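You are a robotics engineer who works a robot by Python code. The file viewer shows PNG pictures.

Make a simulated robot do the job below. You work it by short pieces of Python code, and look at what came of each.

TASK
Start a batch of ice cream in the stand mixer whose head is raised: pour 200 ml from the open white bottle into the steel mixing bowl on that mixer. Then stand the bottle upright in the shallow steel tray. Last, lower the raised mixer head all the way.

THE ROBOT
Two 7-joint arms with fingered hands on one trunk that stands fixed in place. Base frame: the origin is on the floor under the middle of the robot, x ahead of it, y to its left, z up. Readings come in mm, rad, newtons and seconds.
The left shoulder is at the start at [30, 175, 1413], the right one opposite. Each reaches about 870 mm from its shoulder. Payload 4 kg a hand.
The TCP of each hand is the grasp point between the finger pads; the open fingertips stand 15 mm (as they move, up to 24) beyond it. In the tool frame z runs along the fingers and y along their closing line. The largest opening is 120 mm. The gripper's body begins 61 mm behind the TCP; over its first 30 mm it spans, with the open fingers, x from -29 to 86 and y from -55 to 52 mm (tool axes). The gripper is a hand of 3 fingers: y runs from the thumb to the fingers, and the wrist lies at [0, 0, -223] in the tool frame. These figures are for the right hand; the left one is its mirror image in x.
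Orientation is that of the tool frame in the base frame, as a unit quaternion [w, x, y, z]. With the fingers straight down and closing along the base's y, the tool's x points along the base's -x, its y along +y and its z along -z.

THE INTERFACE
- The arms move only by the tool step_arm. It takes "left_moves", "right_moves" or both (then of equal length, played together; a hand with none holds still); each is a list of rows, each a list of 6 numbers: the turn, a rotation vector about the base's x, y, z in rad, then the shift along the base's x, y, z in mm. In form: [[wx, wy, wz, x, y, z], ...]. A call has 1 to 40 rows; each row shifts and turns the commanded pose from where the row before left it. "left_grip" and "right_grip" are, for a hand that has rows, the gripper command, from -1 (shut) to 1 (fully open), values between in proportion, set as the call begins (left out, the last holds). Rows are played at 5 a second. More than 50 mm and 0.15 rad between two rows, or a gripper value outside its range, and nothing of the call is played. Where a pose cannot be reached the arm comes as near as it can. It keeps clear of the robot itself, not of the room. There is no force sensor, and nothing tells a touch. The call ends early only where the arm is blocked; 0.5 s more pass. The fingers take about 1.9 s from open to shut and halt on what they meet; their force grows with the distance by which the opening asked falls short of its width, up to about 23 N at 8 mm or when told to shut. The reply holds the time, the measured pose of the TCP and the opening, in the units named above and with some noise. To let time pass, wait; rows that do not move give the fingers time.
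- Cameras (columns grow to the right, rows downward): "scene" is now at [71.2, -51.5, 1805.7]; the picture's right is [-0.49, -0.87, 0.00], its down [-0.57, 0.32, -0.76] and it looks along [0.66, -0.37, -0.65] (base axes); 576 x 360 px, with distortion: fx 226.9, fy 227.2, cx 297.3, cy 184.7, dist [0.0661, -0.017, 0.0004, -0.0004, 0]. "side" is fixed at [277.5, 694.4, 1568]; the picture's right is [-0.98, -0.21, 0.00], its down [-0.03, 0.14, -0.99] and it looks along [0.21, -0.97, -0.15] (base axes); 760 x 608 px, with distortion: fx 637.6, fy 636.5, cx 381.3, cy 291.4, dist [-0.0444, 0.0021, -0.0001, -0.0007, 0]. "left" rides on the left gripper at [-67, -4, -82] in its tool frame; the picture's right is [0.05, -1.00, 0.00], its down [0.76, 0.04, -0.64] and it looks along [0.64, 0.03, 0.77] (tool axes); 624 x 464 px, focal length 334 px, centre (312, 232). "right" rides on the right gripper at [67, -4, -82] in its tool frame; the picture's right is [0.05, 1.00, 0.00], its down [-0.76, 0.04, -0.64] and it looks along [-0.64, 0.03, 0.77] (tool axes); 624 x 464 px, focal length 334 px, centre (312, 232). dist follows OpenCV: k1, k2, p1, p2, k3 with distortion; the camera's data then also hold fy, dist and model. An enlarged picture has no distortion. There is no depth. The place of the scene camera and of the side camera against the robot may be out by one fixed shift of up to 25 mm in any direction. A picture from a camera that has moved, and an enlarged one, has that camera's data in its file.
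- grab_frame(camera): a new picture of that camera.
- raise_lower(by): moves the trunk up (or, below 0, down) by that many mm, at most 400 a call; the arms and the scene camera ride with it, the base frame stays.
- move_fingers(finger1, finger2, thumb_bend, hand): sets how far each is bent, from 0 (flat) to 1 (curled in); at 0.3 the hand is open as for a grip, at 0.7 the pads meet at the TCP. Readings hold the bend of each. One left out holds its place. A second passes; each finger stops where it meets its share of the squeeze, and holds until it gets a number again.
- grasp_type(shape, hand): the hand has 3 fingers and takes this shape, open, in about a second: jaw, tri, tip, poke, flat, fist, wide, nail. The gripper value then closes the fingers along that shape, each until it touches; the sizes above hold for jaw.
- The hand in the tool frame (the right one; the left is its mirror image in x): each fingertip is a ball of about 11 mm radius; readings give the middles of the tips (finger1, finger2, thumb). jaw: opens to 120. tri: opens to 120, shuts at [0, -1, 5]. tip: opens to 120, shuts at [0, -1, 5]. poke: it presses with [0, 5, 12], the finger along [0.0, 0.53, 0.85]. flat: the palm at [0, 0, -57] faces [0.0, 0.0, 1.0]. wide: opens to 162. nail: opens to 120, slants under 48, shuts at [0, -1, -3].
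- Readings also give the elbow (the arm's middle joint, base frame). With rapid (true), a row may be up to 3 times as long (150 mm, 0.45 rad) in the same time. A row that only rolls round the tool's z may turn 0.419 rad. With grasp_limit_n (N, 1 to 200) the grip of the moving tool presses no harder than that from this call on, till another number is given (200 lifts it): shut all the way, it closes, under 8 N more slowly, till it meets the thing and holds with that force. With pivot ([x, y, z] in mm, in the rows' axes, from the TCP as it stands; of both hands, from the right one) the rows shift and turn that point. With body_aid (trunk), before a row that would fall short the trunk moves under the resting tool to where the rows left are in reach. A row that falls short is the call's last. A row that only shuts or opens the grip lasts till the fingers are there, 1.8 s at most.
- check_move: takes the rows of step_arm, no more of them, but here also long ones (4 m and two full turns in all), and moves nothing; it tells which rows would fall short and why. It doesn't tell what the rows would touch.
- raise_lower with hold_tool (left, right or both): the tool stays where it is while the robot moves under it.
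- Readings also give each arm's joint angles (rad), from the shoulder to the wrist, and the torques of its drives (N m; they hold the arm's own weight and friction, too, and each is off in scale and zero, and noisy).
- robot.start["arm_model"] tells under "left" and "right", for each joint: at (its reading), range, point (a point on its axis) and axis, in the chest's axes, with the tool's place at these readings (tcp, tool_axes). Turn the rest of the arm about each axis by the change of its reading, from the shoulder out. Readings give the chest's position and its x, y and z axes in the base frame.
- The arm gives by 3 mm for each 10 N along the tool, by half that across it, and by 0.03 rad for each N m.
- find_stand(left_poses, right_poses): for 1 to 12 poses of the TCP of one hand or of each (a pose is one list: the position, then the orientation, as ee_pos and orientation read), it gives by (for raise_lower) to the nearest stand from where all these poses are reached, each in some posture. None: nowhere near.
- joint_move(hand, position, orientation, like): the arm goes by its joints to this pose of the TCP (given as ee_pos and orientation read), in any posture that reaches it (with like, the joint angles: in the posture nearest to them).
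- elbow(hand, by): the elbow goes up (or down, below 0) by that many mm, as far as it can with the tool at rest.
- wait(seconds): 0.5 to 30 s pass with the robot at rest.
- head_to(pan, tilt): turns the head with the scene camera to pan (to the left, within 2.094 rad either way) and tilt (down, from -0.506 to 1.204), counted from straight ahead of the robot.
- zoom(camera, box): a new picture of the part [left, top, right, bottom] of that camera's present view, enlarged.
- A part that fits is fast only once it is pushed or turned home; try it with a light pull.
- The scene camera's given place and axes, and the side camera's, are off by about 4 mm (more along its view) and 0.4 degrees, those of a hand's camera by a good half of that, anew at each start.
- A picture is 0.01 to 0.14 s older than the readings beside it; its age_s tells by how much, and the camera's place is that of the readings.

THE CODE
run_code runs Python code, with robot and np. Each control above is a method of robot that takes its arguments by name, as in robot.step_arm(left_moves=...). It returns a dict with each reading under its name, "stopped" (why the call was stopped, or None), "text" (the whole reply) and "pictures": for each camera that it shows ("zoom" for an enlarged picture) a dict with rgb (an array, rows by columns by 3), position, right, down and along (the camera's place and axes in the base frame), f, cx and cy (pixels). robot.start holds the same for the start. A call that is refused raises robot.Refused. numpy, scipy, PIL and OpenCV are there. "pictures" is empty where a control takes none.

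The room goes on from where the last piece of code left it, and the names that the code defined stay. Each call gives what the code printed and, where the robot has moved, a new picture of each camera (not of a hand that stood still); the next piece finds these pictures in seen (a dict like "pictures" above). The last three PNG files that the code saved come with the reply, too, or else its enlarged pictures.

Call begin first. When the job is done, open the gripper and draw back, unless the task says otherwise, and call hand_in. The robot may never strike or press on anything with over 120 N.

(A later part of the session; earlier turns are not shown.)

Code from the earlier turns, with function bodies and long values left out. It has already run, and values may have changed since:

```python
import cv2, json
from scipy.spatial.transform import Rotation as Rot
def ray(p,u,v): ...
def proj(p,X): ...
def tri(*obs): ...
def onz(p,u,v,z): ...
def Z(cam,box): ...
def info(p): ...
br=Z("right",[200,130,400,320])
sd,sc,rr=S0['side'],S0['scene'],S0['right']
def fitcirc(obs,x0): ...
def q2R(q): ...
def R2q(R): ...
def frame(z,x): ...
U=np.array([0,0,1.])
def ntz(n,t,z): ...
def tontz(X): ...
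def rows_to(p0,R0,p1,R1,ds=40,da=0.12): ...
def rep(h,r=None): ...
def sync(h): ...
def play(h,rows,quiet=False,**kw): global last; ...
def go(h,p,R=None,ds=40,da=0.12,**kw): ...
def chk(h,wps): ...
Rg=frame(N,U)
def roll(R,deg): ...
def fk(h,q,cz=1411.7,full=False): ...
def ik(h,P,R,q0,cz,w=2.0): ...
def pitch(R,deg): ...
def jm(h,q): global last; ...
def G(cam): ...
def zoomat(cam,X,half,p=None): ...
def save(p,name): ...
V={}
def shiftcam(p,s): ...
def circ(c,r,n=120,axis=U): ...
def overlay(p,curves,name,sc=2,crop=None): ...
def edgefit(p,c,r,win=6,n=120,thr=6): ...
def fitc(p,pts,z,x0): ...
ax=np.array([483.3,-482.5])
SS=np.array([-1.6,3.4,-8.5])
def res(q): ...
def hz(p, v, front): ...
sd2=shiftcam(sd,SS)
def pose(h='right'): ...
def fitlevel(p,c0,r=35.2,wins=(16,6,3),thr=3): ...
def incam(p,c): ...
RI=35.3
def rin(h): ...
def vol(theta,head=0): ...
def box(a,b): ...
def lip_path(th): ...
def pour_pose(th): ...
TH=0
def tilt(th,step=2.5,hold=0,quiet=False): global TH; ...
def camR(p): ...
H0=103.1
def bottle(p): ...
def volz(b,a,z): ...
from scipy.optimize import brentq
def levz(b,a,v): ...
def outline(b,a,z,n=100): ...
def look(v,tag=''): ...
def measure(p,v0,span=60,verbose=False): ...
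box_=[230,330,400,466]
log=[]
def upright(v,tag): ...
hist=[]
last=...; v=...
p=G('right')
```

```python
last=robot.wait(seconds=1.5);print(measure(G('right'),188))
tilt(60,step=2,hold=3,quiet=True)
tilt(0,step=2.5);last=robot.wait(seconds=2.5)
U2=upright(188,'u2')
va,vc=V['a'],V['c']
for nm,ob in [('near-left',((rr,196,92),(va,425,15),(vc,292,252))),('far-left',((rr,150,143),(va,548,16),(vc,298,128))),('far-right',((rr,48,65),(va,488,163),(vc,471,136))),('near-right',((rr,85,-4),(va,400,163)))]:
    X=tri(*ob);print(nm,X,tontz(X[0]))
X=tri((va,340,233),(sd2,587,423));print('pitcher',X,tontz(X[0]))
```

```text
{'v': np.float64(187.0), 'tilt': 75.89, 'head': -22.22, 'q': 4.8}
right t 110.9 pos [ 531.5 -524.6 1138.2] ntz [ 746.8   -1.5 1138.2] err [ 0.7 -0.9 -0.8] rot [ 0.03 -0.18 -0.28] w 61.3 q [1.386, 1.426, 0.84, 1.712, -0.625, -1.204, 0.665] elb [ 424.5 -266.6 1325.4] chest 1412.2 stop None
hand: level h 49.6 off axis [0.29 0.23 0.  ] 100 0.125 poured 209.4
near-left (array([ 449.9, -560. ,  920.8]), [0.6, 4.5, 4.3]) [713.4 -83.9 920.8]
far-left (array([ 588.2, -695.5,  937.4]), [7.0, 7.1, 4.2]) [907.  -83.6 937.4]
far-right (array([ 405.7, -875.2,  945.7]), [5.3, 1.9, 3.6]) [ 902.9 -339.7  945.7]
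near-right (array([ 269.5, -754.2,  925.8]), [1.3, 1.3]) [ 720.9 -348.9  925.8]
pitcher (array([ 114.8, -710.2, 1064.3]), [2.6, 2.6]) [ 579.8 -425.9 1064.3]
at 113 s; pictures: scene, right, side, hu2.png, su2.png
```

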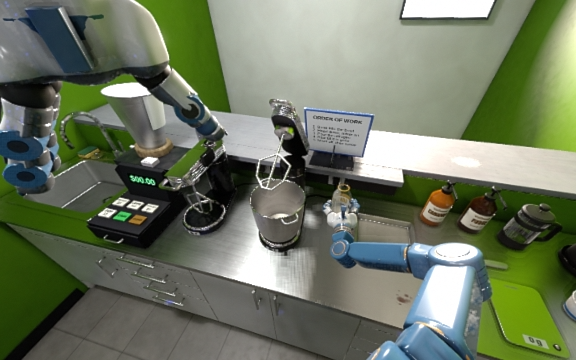

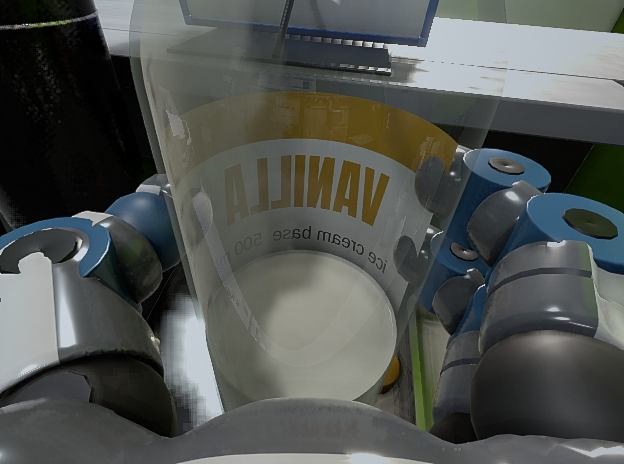

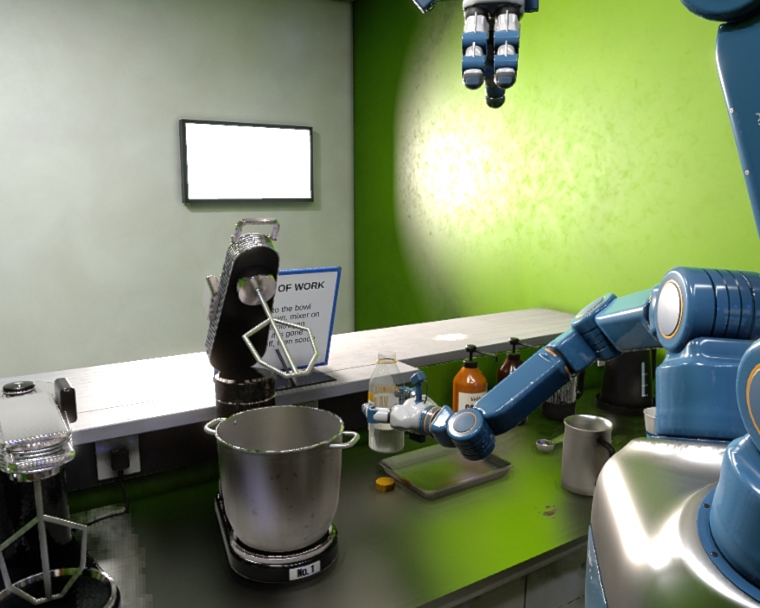

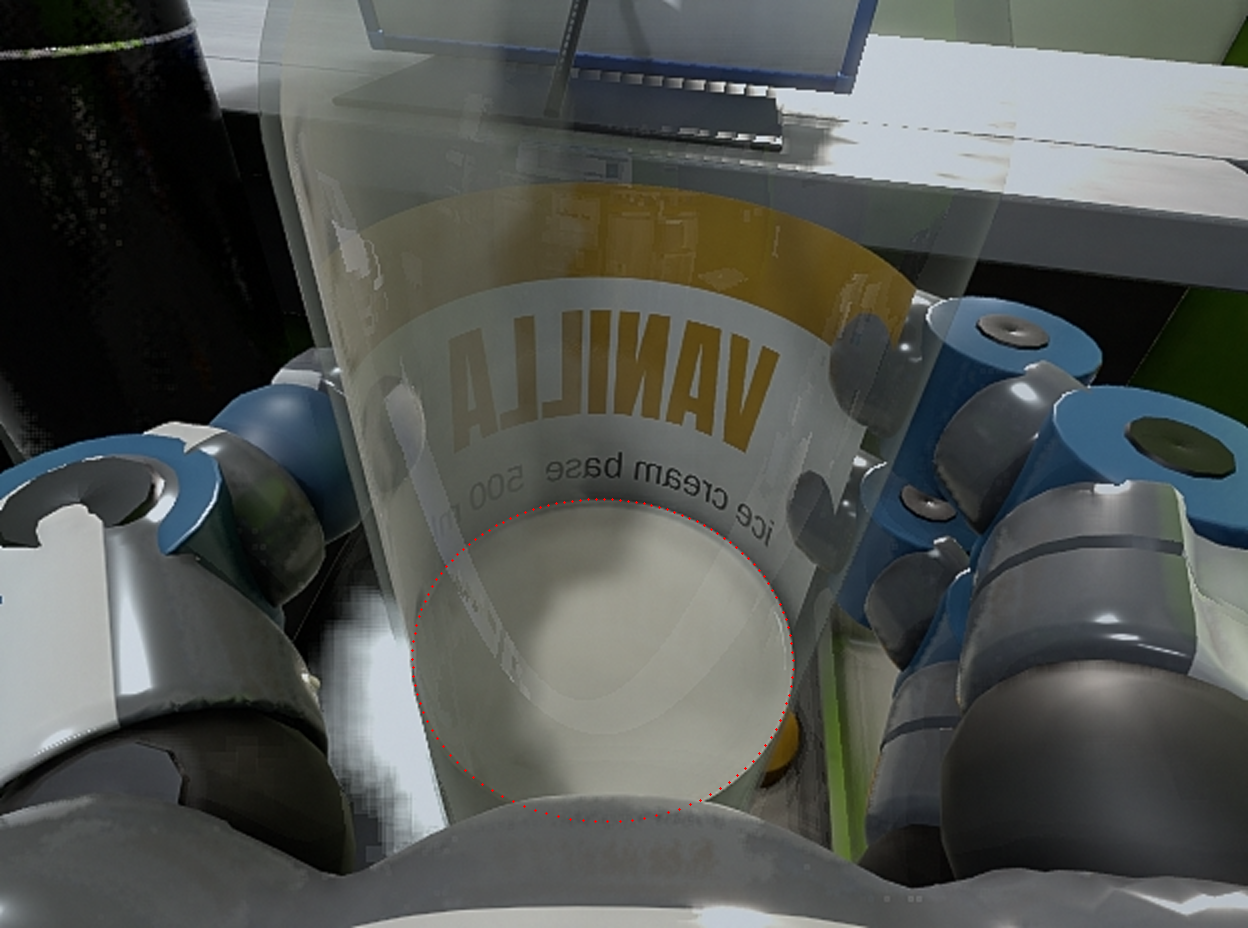

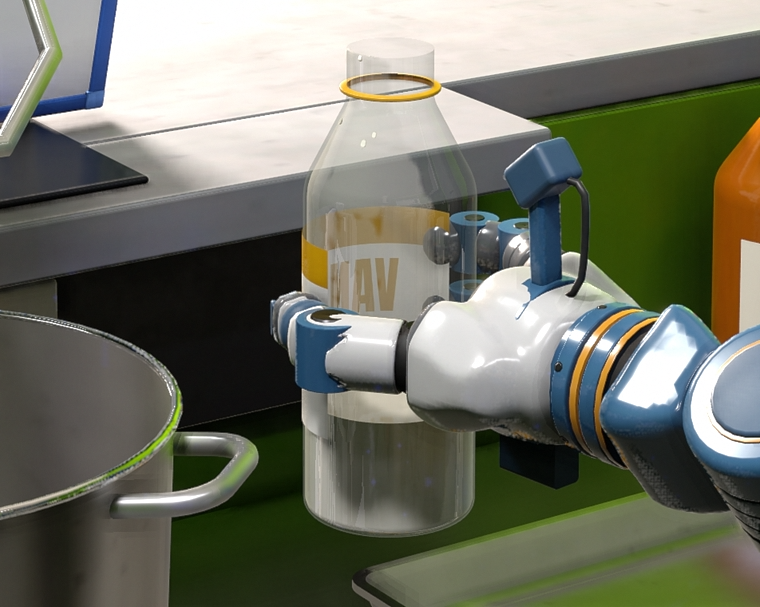

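```python
chk('right',[(ntz(770,-100,1100),Rg),(ntz(800,-195,1060),Rg),(ntz(800,-195,1000),Rg),(ntz(690,-195,1005),Rg)])
go('right',ntz(770,-100,1100),Rg,ds=15,da=0.04)
go('right',ntz(800,-195,1060),Rg,ds=15)
go('right',ntz(800,-195,1017),Rg,ds=8)
last=robot.wait(seconds=1)
P,R=pose();ts=zoomat('side',P-U*20,62);save(ts,'ts.png')
tc=zoomat('scene',P-U*40,35);save(tc,'tc.png')
```

```text
every row is in reach
right fingertips at the last pose, as now bent (base frame): [[331.0, -655.0, 1020.0], [331.0, -655.0, 990.0], [388.0, -594.0, 1005.0]]
right t 115.4 pos [ 478.6 -610.4 1100.5] ntz [ 769.2  -99.7 1100.5] err [-0.4  0.7  0.5] rot [-0.07  0.03  0.23] w 61.3 q [1.471, 1.484, 0.826, 1.539, -0.66, -1.183, 0.759] elb [ 406.2 -284.6 1305.8] chest 1413.8 stop None
right t 117.3 pos [ 435.  -699.3 1060.6] ntz [ 800.5 -193.7 1060.6] err [1.2 0.6 0.6] rot [-0.14 -0.12  0.23] w 61.4 q [1.51, 1.522, 0.756, 1.225, -0.845, -1.009, 1.066] elb [ 391.3 -294.2 1289.1] chest 1413.8 stop None
right t 118.8 pos [ 434.  -698.1 1018.2] ntz [ 798.9 -193.5 1018.2] err [0.2 1.8 1.2] rot [-0.07  0.03  0.23] w 61.4 q [1.45, 1.637, 0.721, 1.028, -0.913, -0.998, 1.169] elb [ 395.4 -265.7 1256.7] chest 1413.8 stop None
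at 120 s; pictures: scene, right, side, ts.png, tc.png
```

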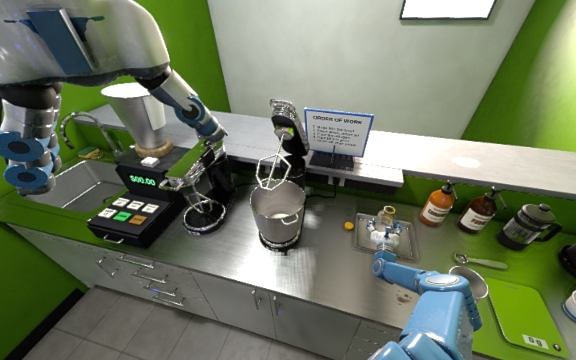

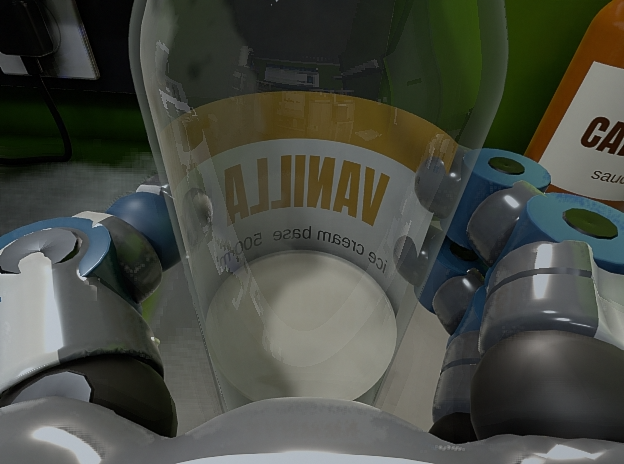

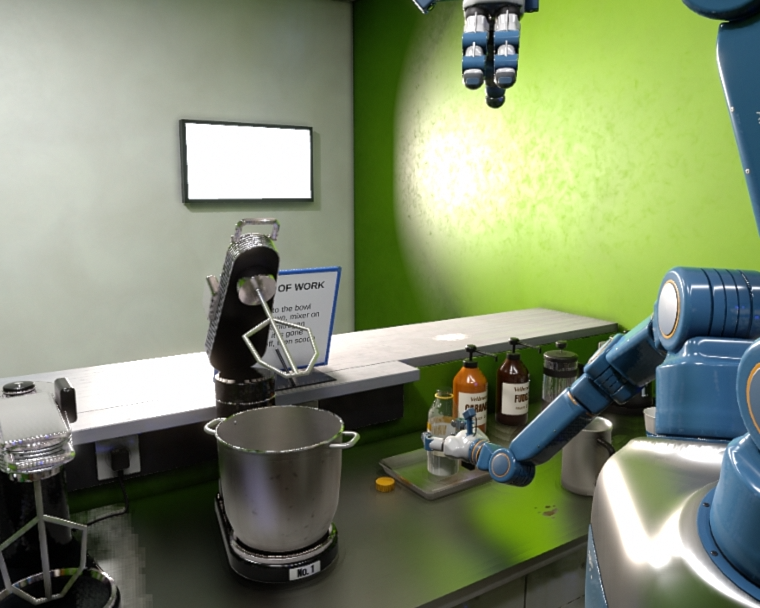

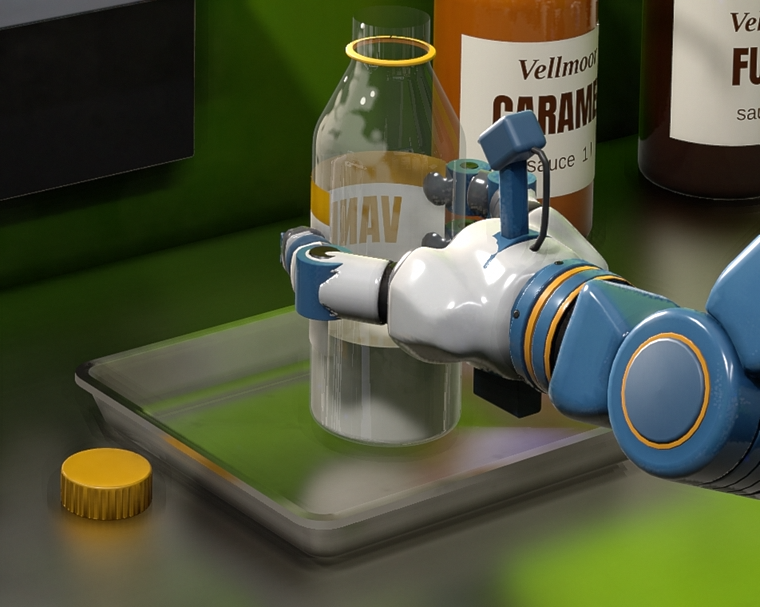

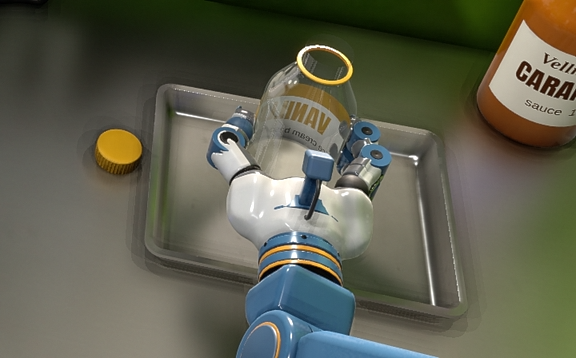

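```python
def ringrow():
    p=Z('side',[400,375,480,439]);a=p['rgb'].astype(float)
    m=(a[...,0]>190)&(a[...,1]>140)&(a[...,2]<110)&(a[...,0]-a[...,2]>110)
    m[:,470:]=False;m[330:]=False
    ys,xs=np.nonzero(m);return p,(ys.mean().round(1),xs.mean().round(1),len(ys))
p,r0=ringrow();print(r0)
for z in (1008,1005,1003,1001,999.5):
    go('right',ntz(800,-195,z),Rg,ds=3,quiet=True);last=robot.wait(seconds=.5)
    p,r=ringrow();g=G('right');print(z,last['right_ee_pos'][2],round(g['position'][2]-68,1),r,last['right_joint torques'])
save(p,'ring.png');P,R=pose();save(zoomat('side',P-U*20,62),'ts.png')
```

```text
(np.float64(210.4), np.float64(411.4), 870)
1008 1008.9 1007.2 (np.float64(252.2), np.float64(411.2), 902) [-2.58, -16.81, 4.64, -0.93, -0.47, -1.45, -0.01]
1005 1004.7 1004.0 (np.float64(261.6), np.float64(411.6), 886) [-2.59, -16.52, 4.56, -0.78, -0.47, -1.46, -0.01]
1003 1005.4 1003.2 (np.float64(268.3), np.float64(411.3), 913) [-2.74, -16.25, 4.5, -0.61, -0.42, -1.3, 0.0]
1001 1004.9 1001.1 (np.float64(270.4), np.float64(411.1), 900) [-1.79, -13.46, 3.08, -0.4, -0.11, -0.42, -0.02]
999.5 1003.6 1000.8 (np.float64(270.7), np.float64(411.7), 914) [-1.15, -12.4, 2.33, -0.13, 0.02, -0.11, -0.07]
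at 125 s; pictures: scene, right, side, ring.png, ts.png
```

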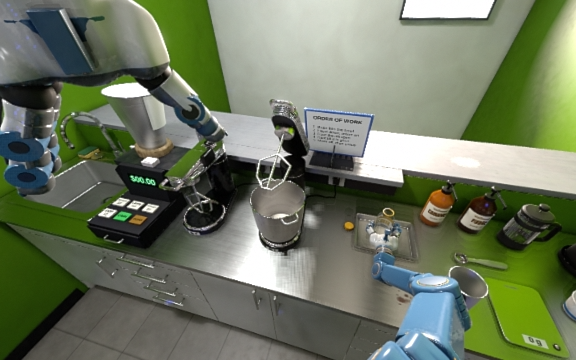

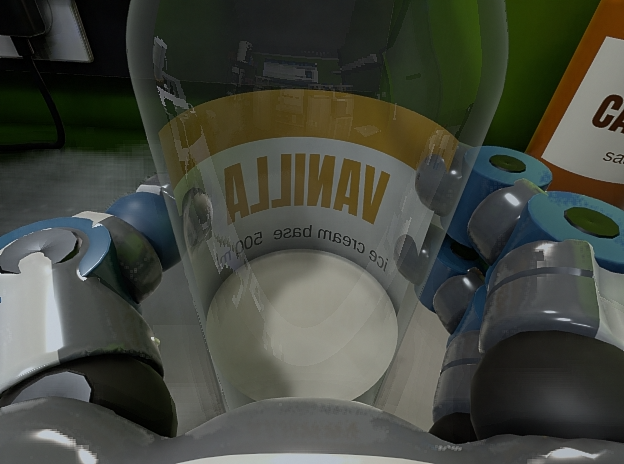

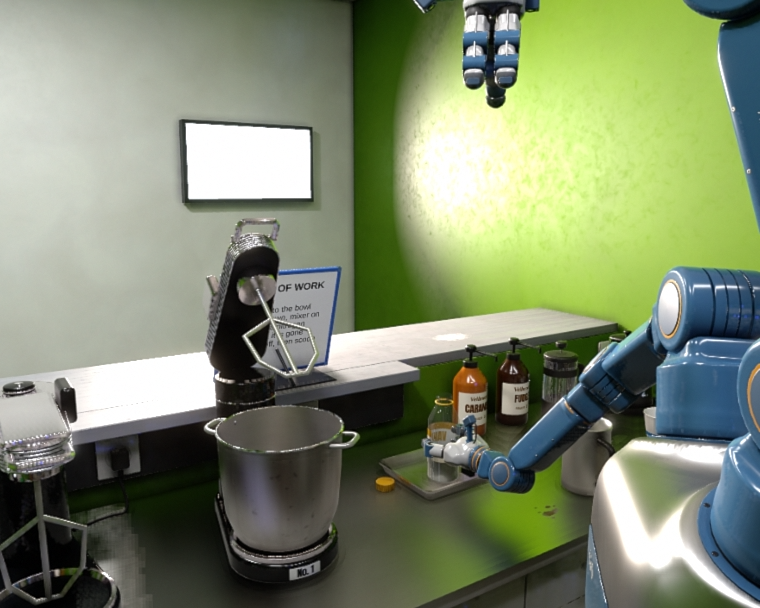

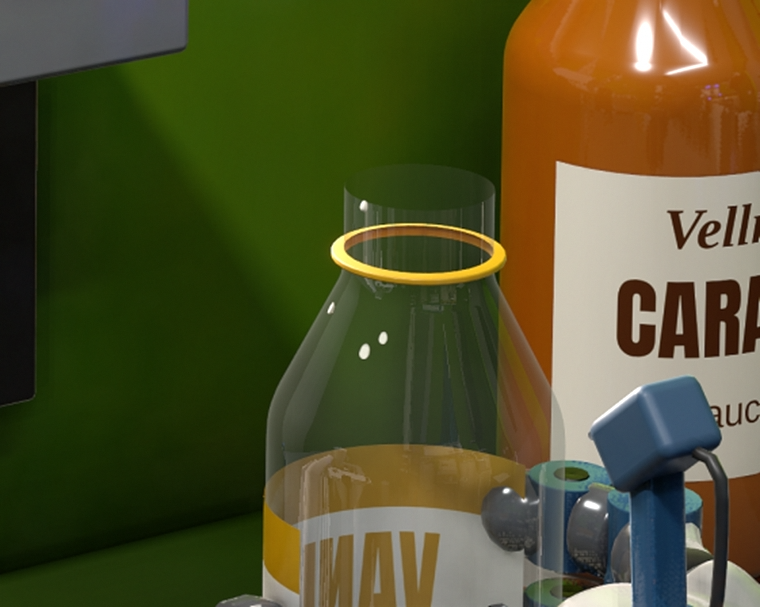

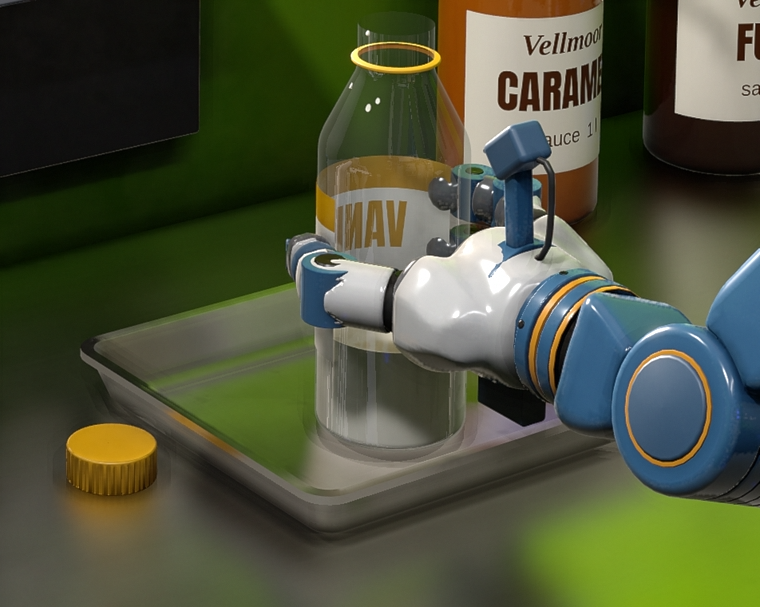

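```python
go('right',ntz(800,-195,1001.5),Rg,quiet=True)
play('right',[[0.]*6]*3,right_grip=0.25)
play('right',[[0.]*6]*4,right_grip=1)
go('right',ntz(700,-195,1006),Rg,ds=12)
V['t1']=G('right')
go('right',ntz(660,-190,1090),Rg,ds=20)
V['t2']=G('right')
BT=ntz(796,-194,0)
for k in ('t1','t2'):
    c,n_,e=fitlevel(V[k],BT+U*965,wins=(10,5,3),thr=2);print(k,tontz(c),n_,e)
fs=zoomat('side',BT+U*1010,60);save(fs,'fs.png');save(V['t1'],'t1.png')
```

```text
right t 127.2 pos [ 432.5 -699.1 1001.9] ntz [ 798.5 -195.3 1001.9] err [-1.3  0.8  0.4] rot [-0.07  0.03  0.23] w 75.1 q [1.424, 1.684, 0.703, 0.939, -0.939, -0.993, 1.218] elb [ 391.7 -252.2 1244.2] chest 1413.2 stop None
right t 128.8 pos [ 432.5 -699.1 1001.9] ntz [ 798.5 -195.3 1001.9] err [-1.3  0.8  0.4] rot [-0.07  0.03  0.08] w 119.4 q [1.424, 1.684, 0.703, 0.939, -0.939, -0.993, 1.22] elb [ 391.7 -252.2 1244.2] chest 1413.2 stop None
right t 131.1 pos [ 363.3 -628.6 1007. ] ntz [ 699.8 -193.5 1007. ] err [0.9 1.2 1. ] rot [ 0.    0.   -0.05] w 119.1 q [1.653, 1.616, 0.67, 1.415, -0.96, -1.208, 1.007] elb [ 351.4 -318.4 1259.4] chest 1414.0 stop None
right t 132.7 pos [ 337.8 -596.5 1089.6] ntz [ 659.1 -188.5 1089.6] err [ 0.4  1.7 -0.4] rot [-0.04  0.11  0.2 ] w 119.0 q [1.78, 1.412, 0.7, 1.845, -0.874, -1.307, 0.836] elb [ 332.3 -362.  1326.9] chest 1414.0 stop None
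t1 [ 794.5 -193.   966.8] 120 0.12095696911551101
t2 [ 797.5 -193.5  962.5] 120 0.3248128511280832
at 133 s; pictures: scene, right, side, fs.png, t1.png
```

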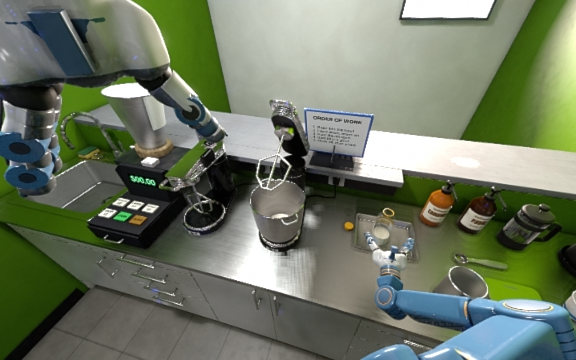

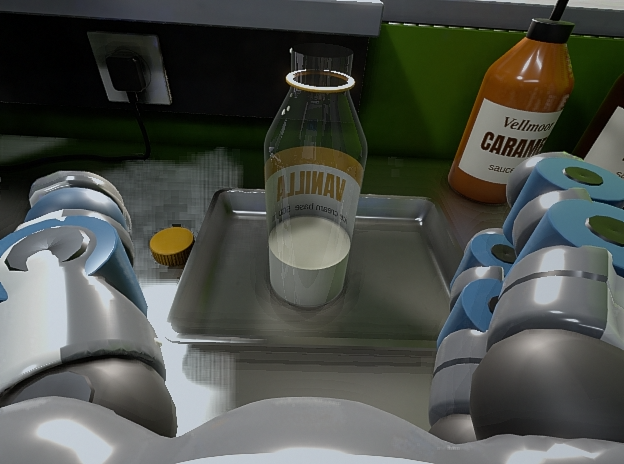

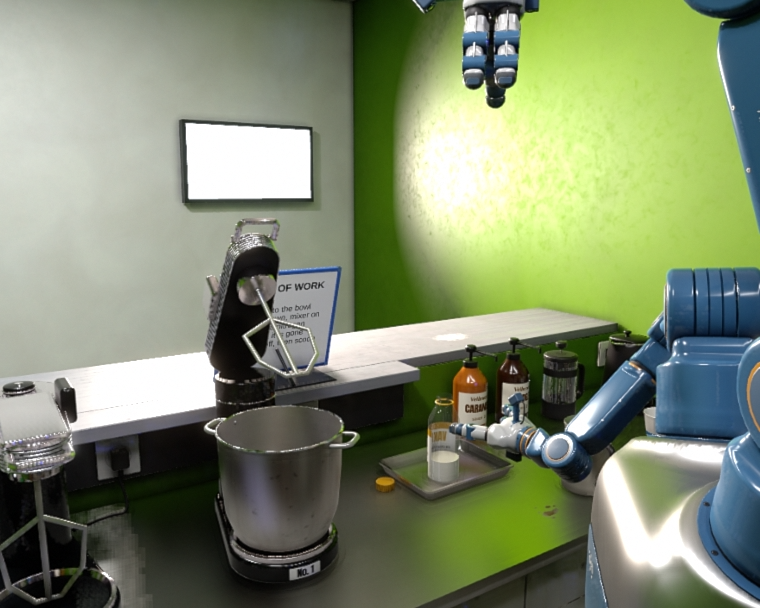

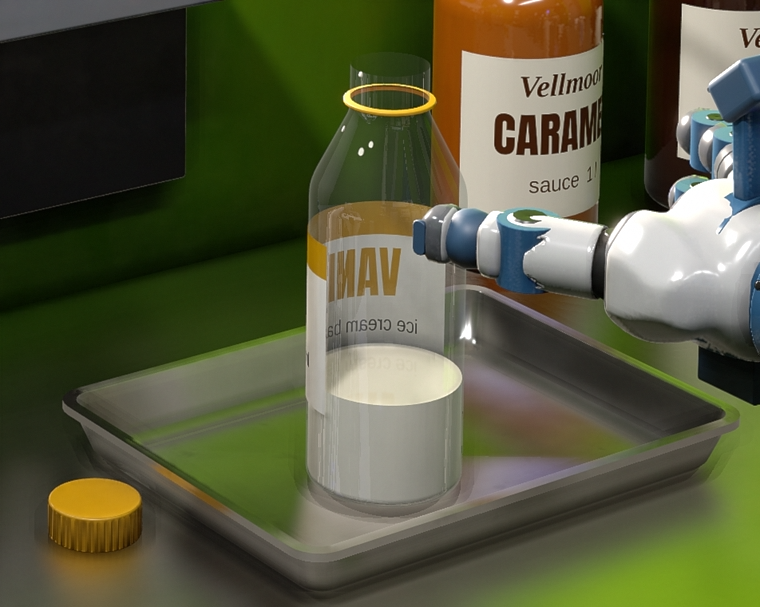

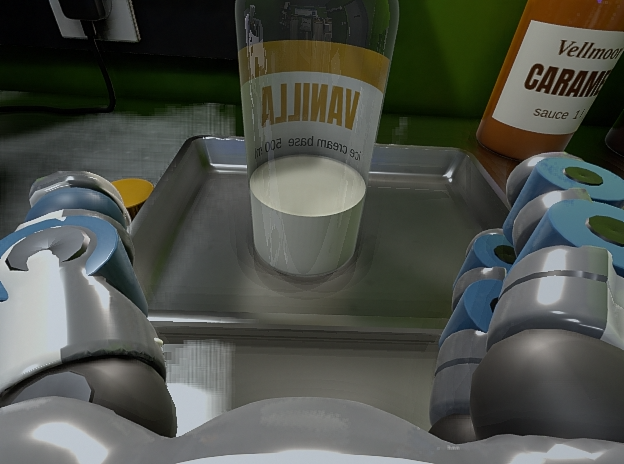

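```python
ax0=ax.copy();ax=BT[:2];f2=shiftcam(fs,SS)
print('ring',hz(f2,100,0),'milk front',hz(f2,404.5,35.2),'back',hz(f2,344,-35.2),'floor',hz(f2,502,34))
last=robot.head_to(pan=-0.40,tilt=0.55)
m1=Z('side',[150,205,400,425]);save(m1,'m1.png')
g=G('scene');m2=zoomat('scene',ntz(780,250,1370),62,g);save(m2,'m2.png')
m3=zoomat('scene',ntz(720,620,1250),55,g);save(m3,'m3.png')
```

```text
ring 1097.8 milk front 966.9 back 966.5 floor 919.8
at 134 s; pictures: scene, right, side, m1.png, m2.png, m3.png
```

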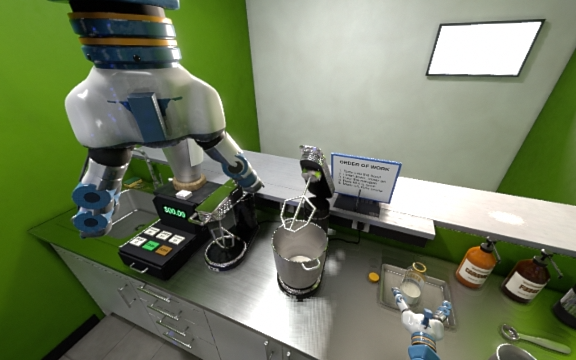

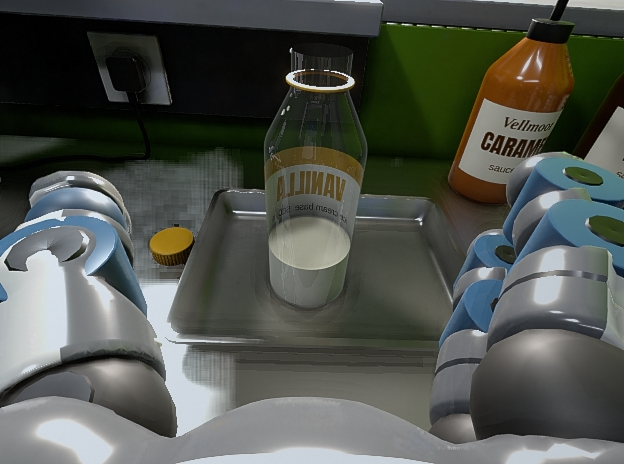

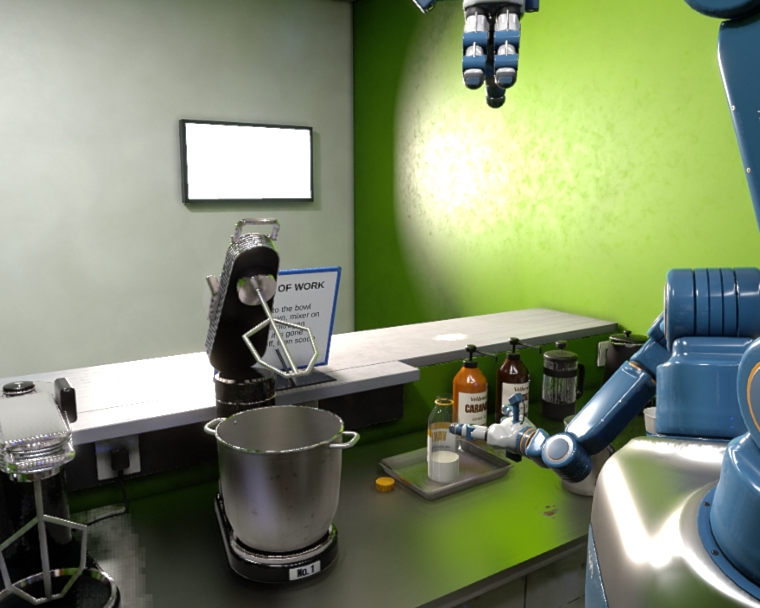

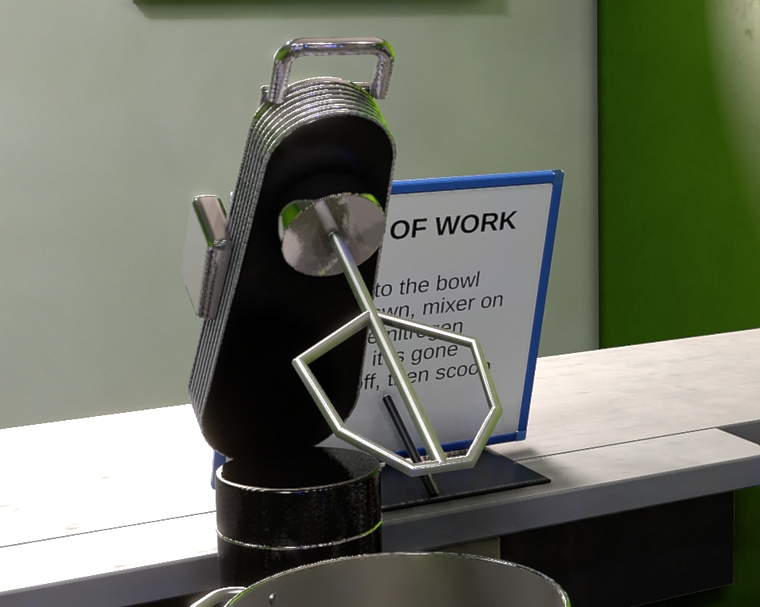

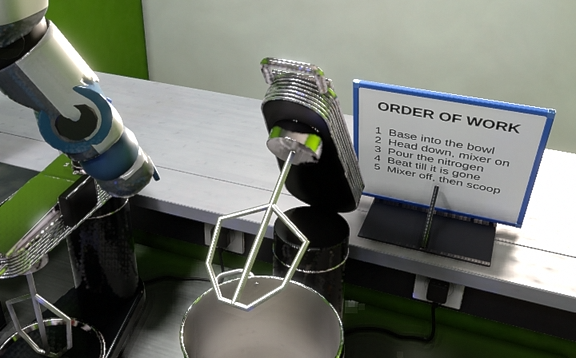

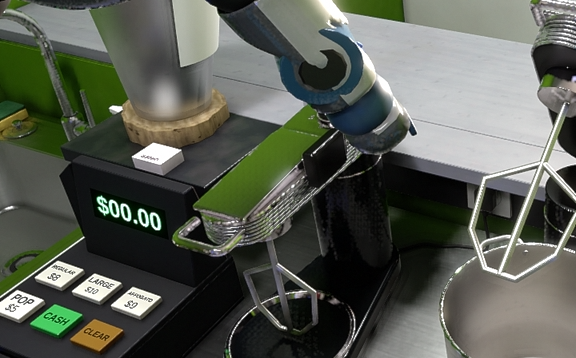

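```python
CZ=last['chest position'][2]
ql=np.array(last['left_joint angles']);ql2=ql.copy();ql2[0]=0.6;ql2[5]=1.8
for s in np.linspace(0,1,5):
    P,R,pts=fk('left',ql+(ql2-ql)*s,CZ,True);print(P.round(),tontz(P),'wrist',pts[5].round(),'elb',pts[3].round())
def orient(yaw,pit,rl=0): return roll(Rot.from_rotvec(U*np.radians(yaw))*pitch(Rg,pit),rl)
qr=np.array(last['right_joint angles'])
for P,R in [(ntz(680,-60,1300),orient(25,0)),(ntz(720,-20,1470),orient(55,-10)),(ntz(680,100,1560),orient(40,5))]:
    qr,e=ik('right',P,R,qr,CZ);print(qr.round(2),round(e,1),tontz(fk('right',qr,CZ,True)[2][3]))
chk('right',[(ntz(680,-60,1300),orient(25,0)),(ntz(720,-20,1470),orient(55,-10)),(ntz(680,100,1560),orient(40,5))])
```

```text
[ 307.  -21. 1676.] [ 233.6  199.6 1676.4] wrist [ 306.  -21. 1899.] elb [ 104.  150. 1739.]
[ 407.  111. 1626.] [ 212.6  364.3 1625.9] wrist [ 429.  121. 1847.] elb [ 154.  192. 1724.]
[ 438.  275. 1564.] [ 119.8  503.1 1564.3] wrist [ 475.  299. 1782.] elb [ 180.  250. 1703.]
[ 390.  440. 1503.] [ -30.   587.2 1502.8] wrist [ 437.  478. 1717.] elb [ 178.  313. 1680.]
[ 269.  573. 1453.] [-210.1  597.4 1453.3] wrist [ 322.  625. 1663.] elb [ 147.  370. 1659.]
[ 1.76  0.88  0.98  2.19 -0.73 -0.97  0.93] 0.0 [ 353.5 -348.6 1505.5]
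[ 1.62  0.57  0.92  1.77 -1.51 -0.94  2.05] 0.1 [ 351.  -290.8 1599.2]
[ 1.41  0.06  1.01  2.   -0.69 -0.48  1.79] 0.1 [ 269.5 -182.6 1714.2]
every row is in reach
right fingertips at the last pose, as now bent (base frame): [[556.0, -475.0, 1574.0], [555.0, -474.0, 1544.0], [564.0, -334.0, 1560.0]]
at 134 s; pictures: scene, side
```

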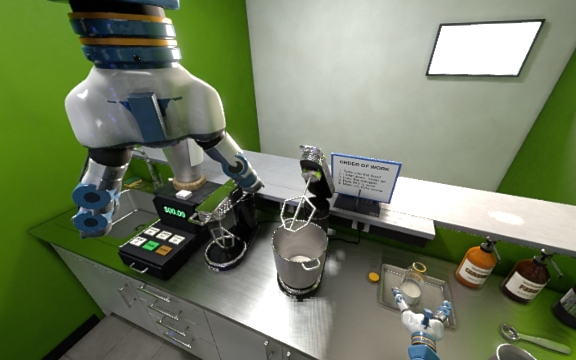

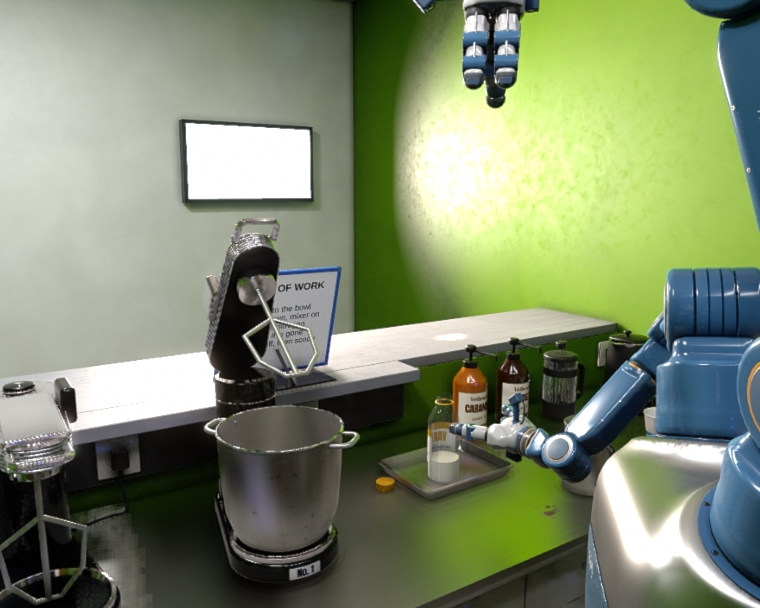

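```python
ql2=ql.copy();ql2[0]=-0.25;ql2[1]=0.0;ql2[5]=1.9
P,R,pts=fk('left',ql2,CZ,True);print(P.round(),tontz(P),pts[5].round(),pts[3].round(),proj(sd,P))
jm('left',ql2)
go('right',ntz(680,-60,1300),orient(25,0),ds=30,da=.08)
M={};M['a']=G('right')
go('right',ntz(720,-20,1470),orient(55,-10),ds=30,da=.08)
last=robot.wait(seconds=.5)
M['b']=G('right');save(M['a'],'ma.png')
```

```text
[ 347.  351. 1674.] [   1.4  493.4 1674.2] [ 306.  396. 1888.] [  64.  295. 1725.] [[389.22467337  -6.32737279]]
left t 136.0 pos [ 347.4  350.9 1673.5] ntz [   1.7  493.8 1673.5] err [ 0.5  0.1 -0.7] rot [-0.16  0.08  0.11] w 120.1 q [-0.45, -0.003, -0.609, 1.031, -0.113, 1.906, 2.288] elb [-159.2  253.4 1720.8] chest 1412.9 stop None
right t 138.3 pos [ 442.6 -519.6 1299.4] ntz [ 679.9  -60.2 1299.4] err [-0.2 -0.1 -0.6] rot [ 0.16 -0.03  0.14] w 119.0 q [1.763, 0.885, 0.979, 2.192, -0.737, -0.972, 0.937] elb [ 352.  -348.  1507.4] chest 1415.5 stop None
right t 140.0 pos [ 499.6 -517.5 1471.4] ntz [ 719.1  -18.8 1471.4] err [0.2 1.5 1.4] rot [0.02 0.14 0.27] w 118.9 q [1.792, 0.744, 1.239, 1.775, -1.682, -0.724, 2.07] elb [ 344.7 -329.2 1558.7] chest 1415.6 stop None
at 141 s; pictures: scene, right, left, side, ma.png
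```

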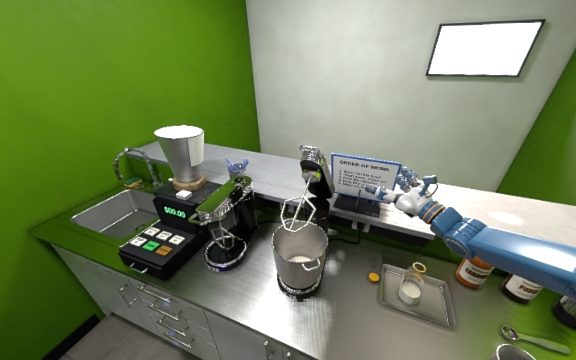

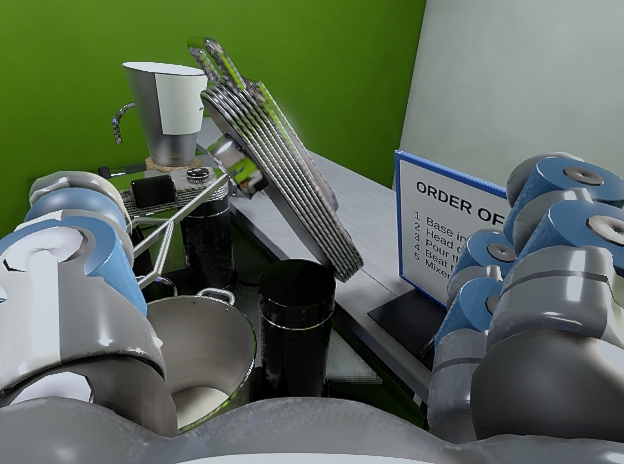

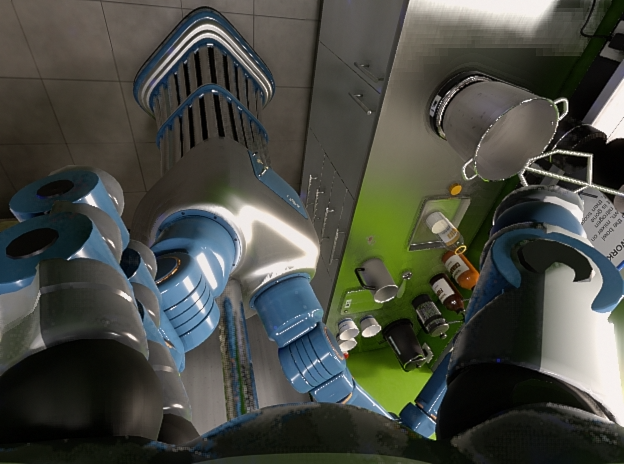

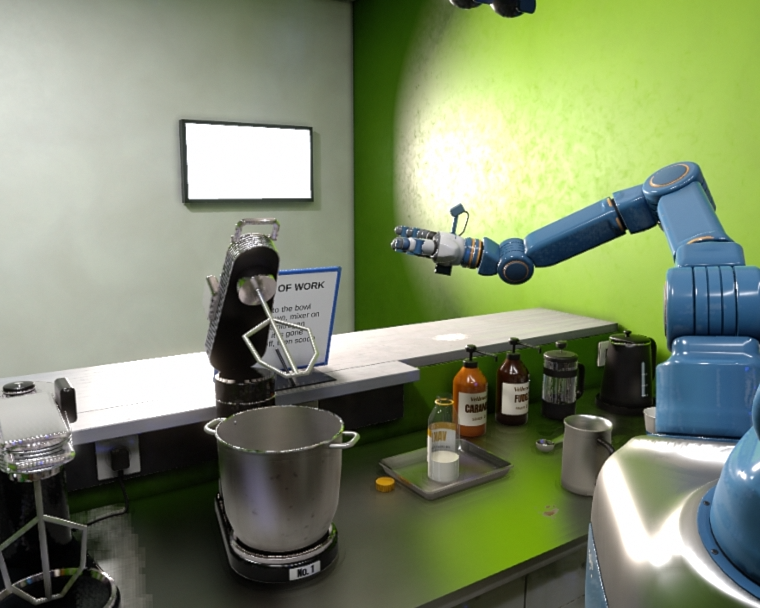

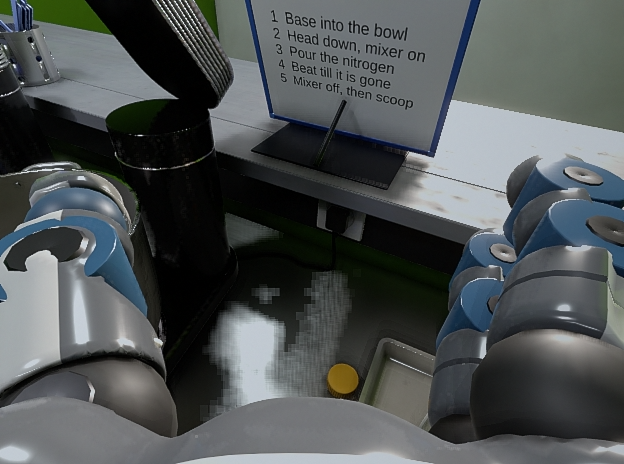

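```python
M['b1']=Z('right',[150,20,310,139]);M['b2']=Z('right',[110,120,400,336])
go('right',ntz(640,130,1570),orient(30,0),ds=30,da=.08);last=robot.wait(seconds=.5)
M['c']=G('right');M['c1']=zoomat('right',ntz(770,250,1500),75,M['c'])
save(M['b1'],'b1.png');save(M['b2'],'b2.png');save(M['c1'],'c1.png')
```

```text
right t 142.4 pos [ 548.8 -356.9 1570.8] ntz [ 641.6  130.3 1570.8] err [ 1.3 -0.9  0.8] rot [0.01 0.08 0.05] w 118.9 q [1.674, -0.042, 1.443, 2.166, 0.017, -0.677, 1.257] elb [ 245.7 -156.5 1727.4] chest 1412.4 stop None
at 143 s; pictures: scene, right, side, b1.png, b2.png, c1.png
```

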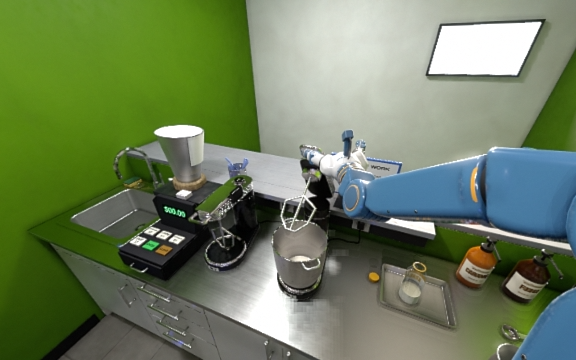

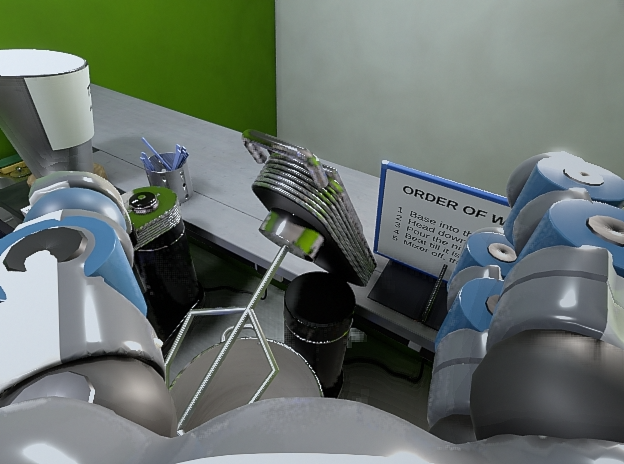

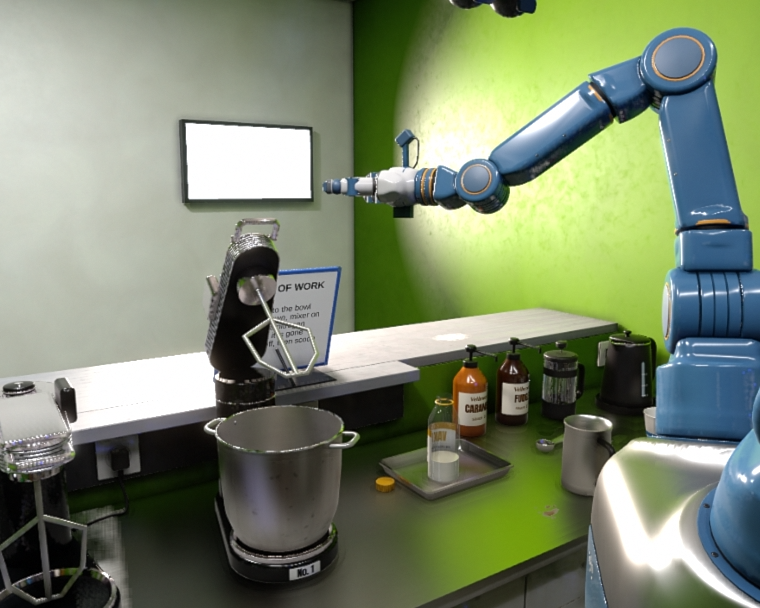

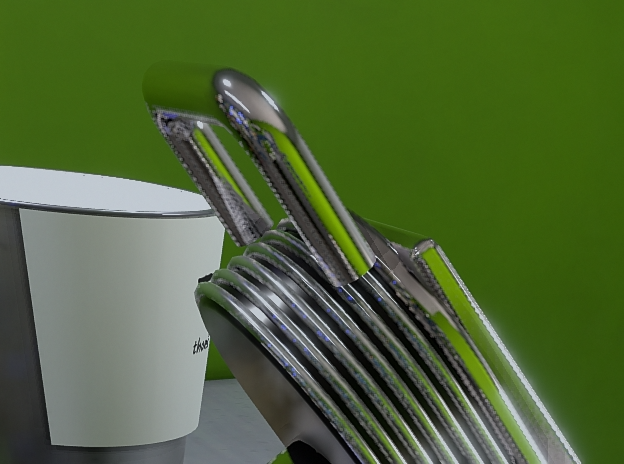

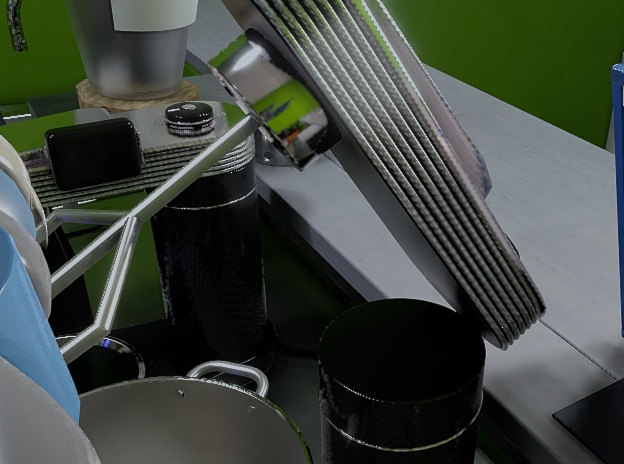

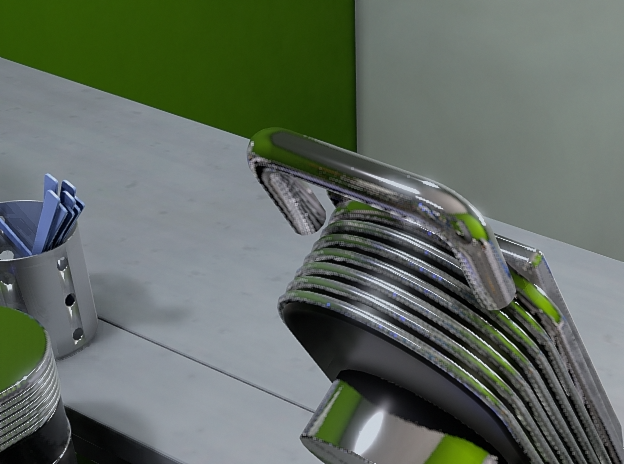

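```python
b1,b2,c1,mc=M['b1'],M['b2'],M['c1'],M['c'];m1s=shiftcam(m1,SS)
PT={}
for nm,ob in [('cornerL',((b1,166,87),(c1,268,150))),('cornerR',((b1,243,98),(c1,464,218))),('legL',((b1,256,232),(c1,312,222))),('legR',((b1,355,273),(c1,497,297))),
 ('shaft top',((b2,254,120),(mc,285,247),(m1s,333,235))),('fork',((b2,134,217),(mc,247,311),(m1s,375,316))),('tip',((mc,179,433),(m1s,441,463),(br,364,289))),
 ('cornerL+s',((b1,166,87),(c1,268,150),(m1s,291,50))),('cornerR+s',((b1,243,98),(c1,464,218),(m1s,385,49)))]:
    X=tri(*ob);PT[nm]=X[0];print(nm,X,tontz(X[0]))
col=fitcirc([(b2,[(319,350),(400,298),(486,340),(400,402),(345,312),(465,385),(345,388)]),(mc,[(284,297),(320,272),(355,297),(320,323)]),(m1s,[(217,468),(381,465),(290,489)])],[800,-440,1200,50]);print(col,tontz(col[0][:3]))
```

```text
cornerL (array([ 751.5, -353.7, 1513.2]), [0.9, 0.9]) [ 783.9  274.6 1513.2]
cornerR (array([ 700.9, -397.3, 1514.2]), [0.1, 0.1]) [ 778.3  208.1 1514.2]
legL (array([ 768.2, -366.8, 1480.4]), [0.4, 0.4]) [ 804.9  277.  1480.4]
legR (array([ 717.1, -413.5, 1479.3]), [0.4, 0.4]) [ 801.2  207.9 1479.3]
shaft top (array([ 739.9, -384.3, 1387.9]), [1.6, 1.3, 2.4]) [ 797.   244.7 1387.9]
fork (array([ 693.7, -335.9, 1345.9]), [1.8, 1.8, 0.8]) [ 730.2  246.8 1345.9]
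tip (array([ 619. , -253.7, 1275.2]), [2.7, 1.6, 1.8]) [ 619.3  253.1 1275.2]
cornerL+s (array([ 752.3, -353.4, 1513.6]), [0.5, 1.5, 1.1]) [ 784.2  275.4 1513.6]
cornerR+s (array([ 704.2, -396.8, 1513.6]), [1.0, 1.7, 1.3]) [ 780.3  210.8 1513.6]
(array([ 802.3, -456.1, 1206.3,   57.6]), array([ 1.3, -1.8,  1.6,  1.7, -1.2,  1. ,  2.7,  2.8, -2.6, -1.1, -6.6,  2.8,  0.8, -1.2])) [ 891.9  237.2 1206.3]
at 143 s; pictures: none, as the robot has not moved
```

```python
g=G('scene')
t1=Z('side',[0,365,130,505]);t2=zoomat('scene',ntz(700,600,1220),32,g);t3=zoomat('right',ntz(880,600,1220),60,M['c'])
save(t1,'t1.png');save(t2,'t2.png')
im=cv2.resize(rr['rgb'].astype(np.uint8)[270:390,300:460],None,fx=5,fy=5,interpolation=cv2.INTER_CUBIC);save(im,'t3.png')
```

```text
at 143 s; pictures: t1.png, t2.png, t3.png
```

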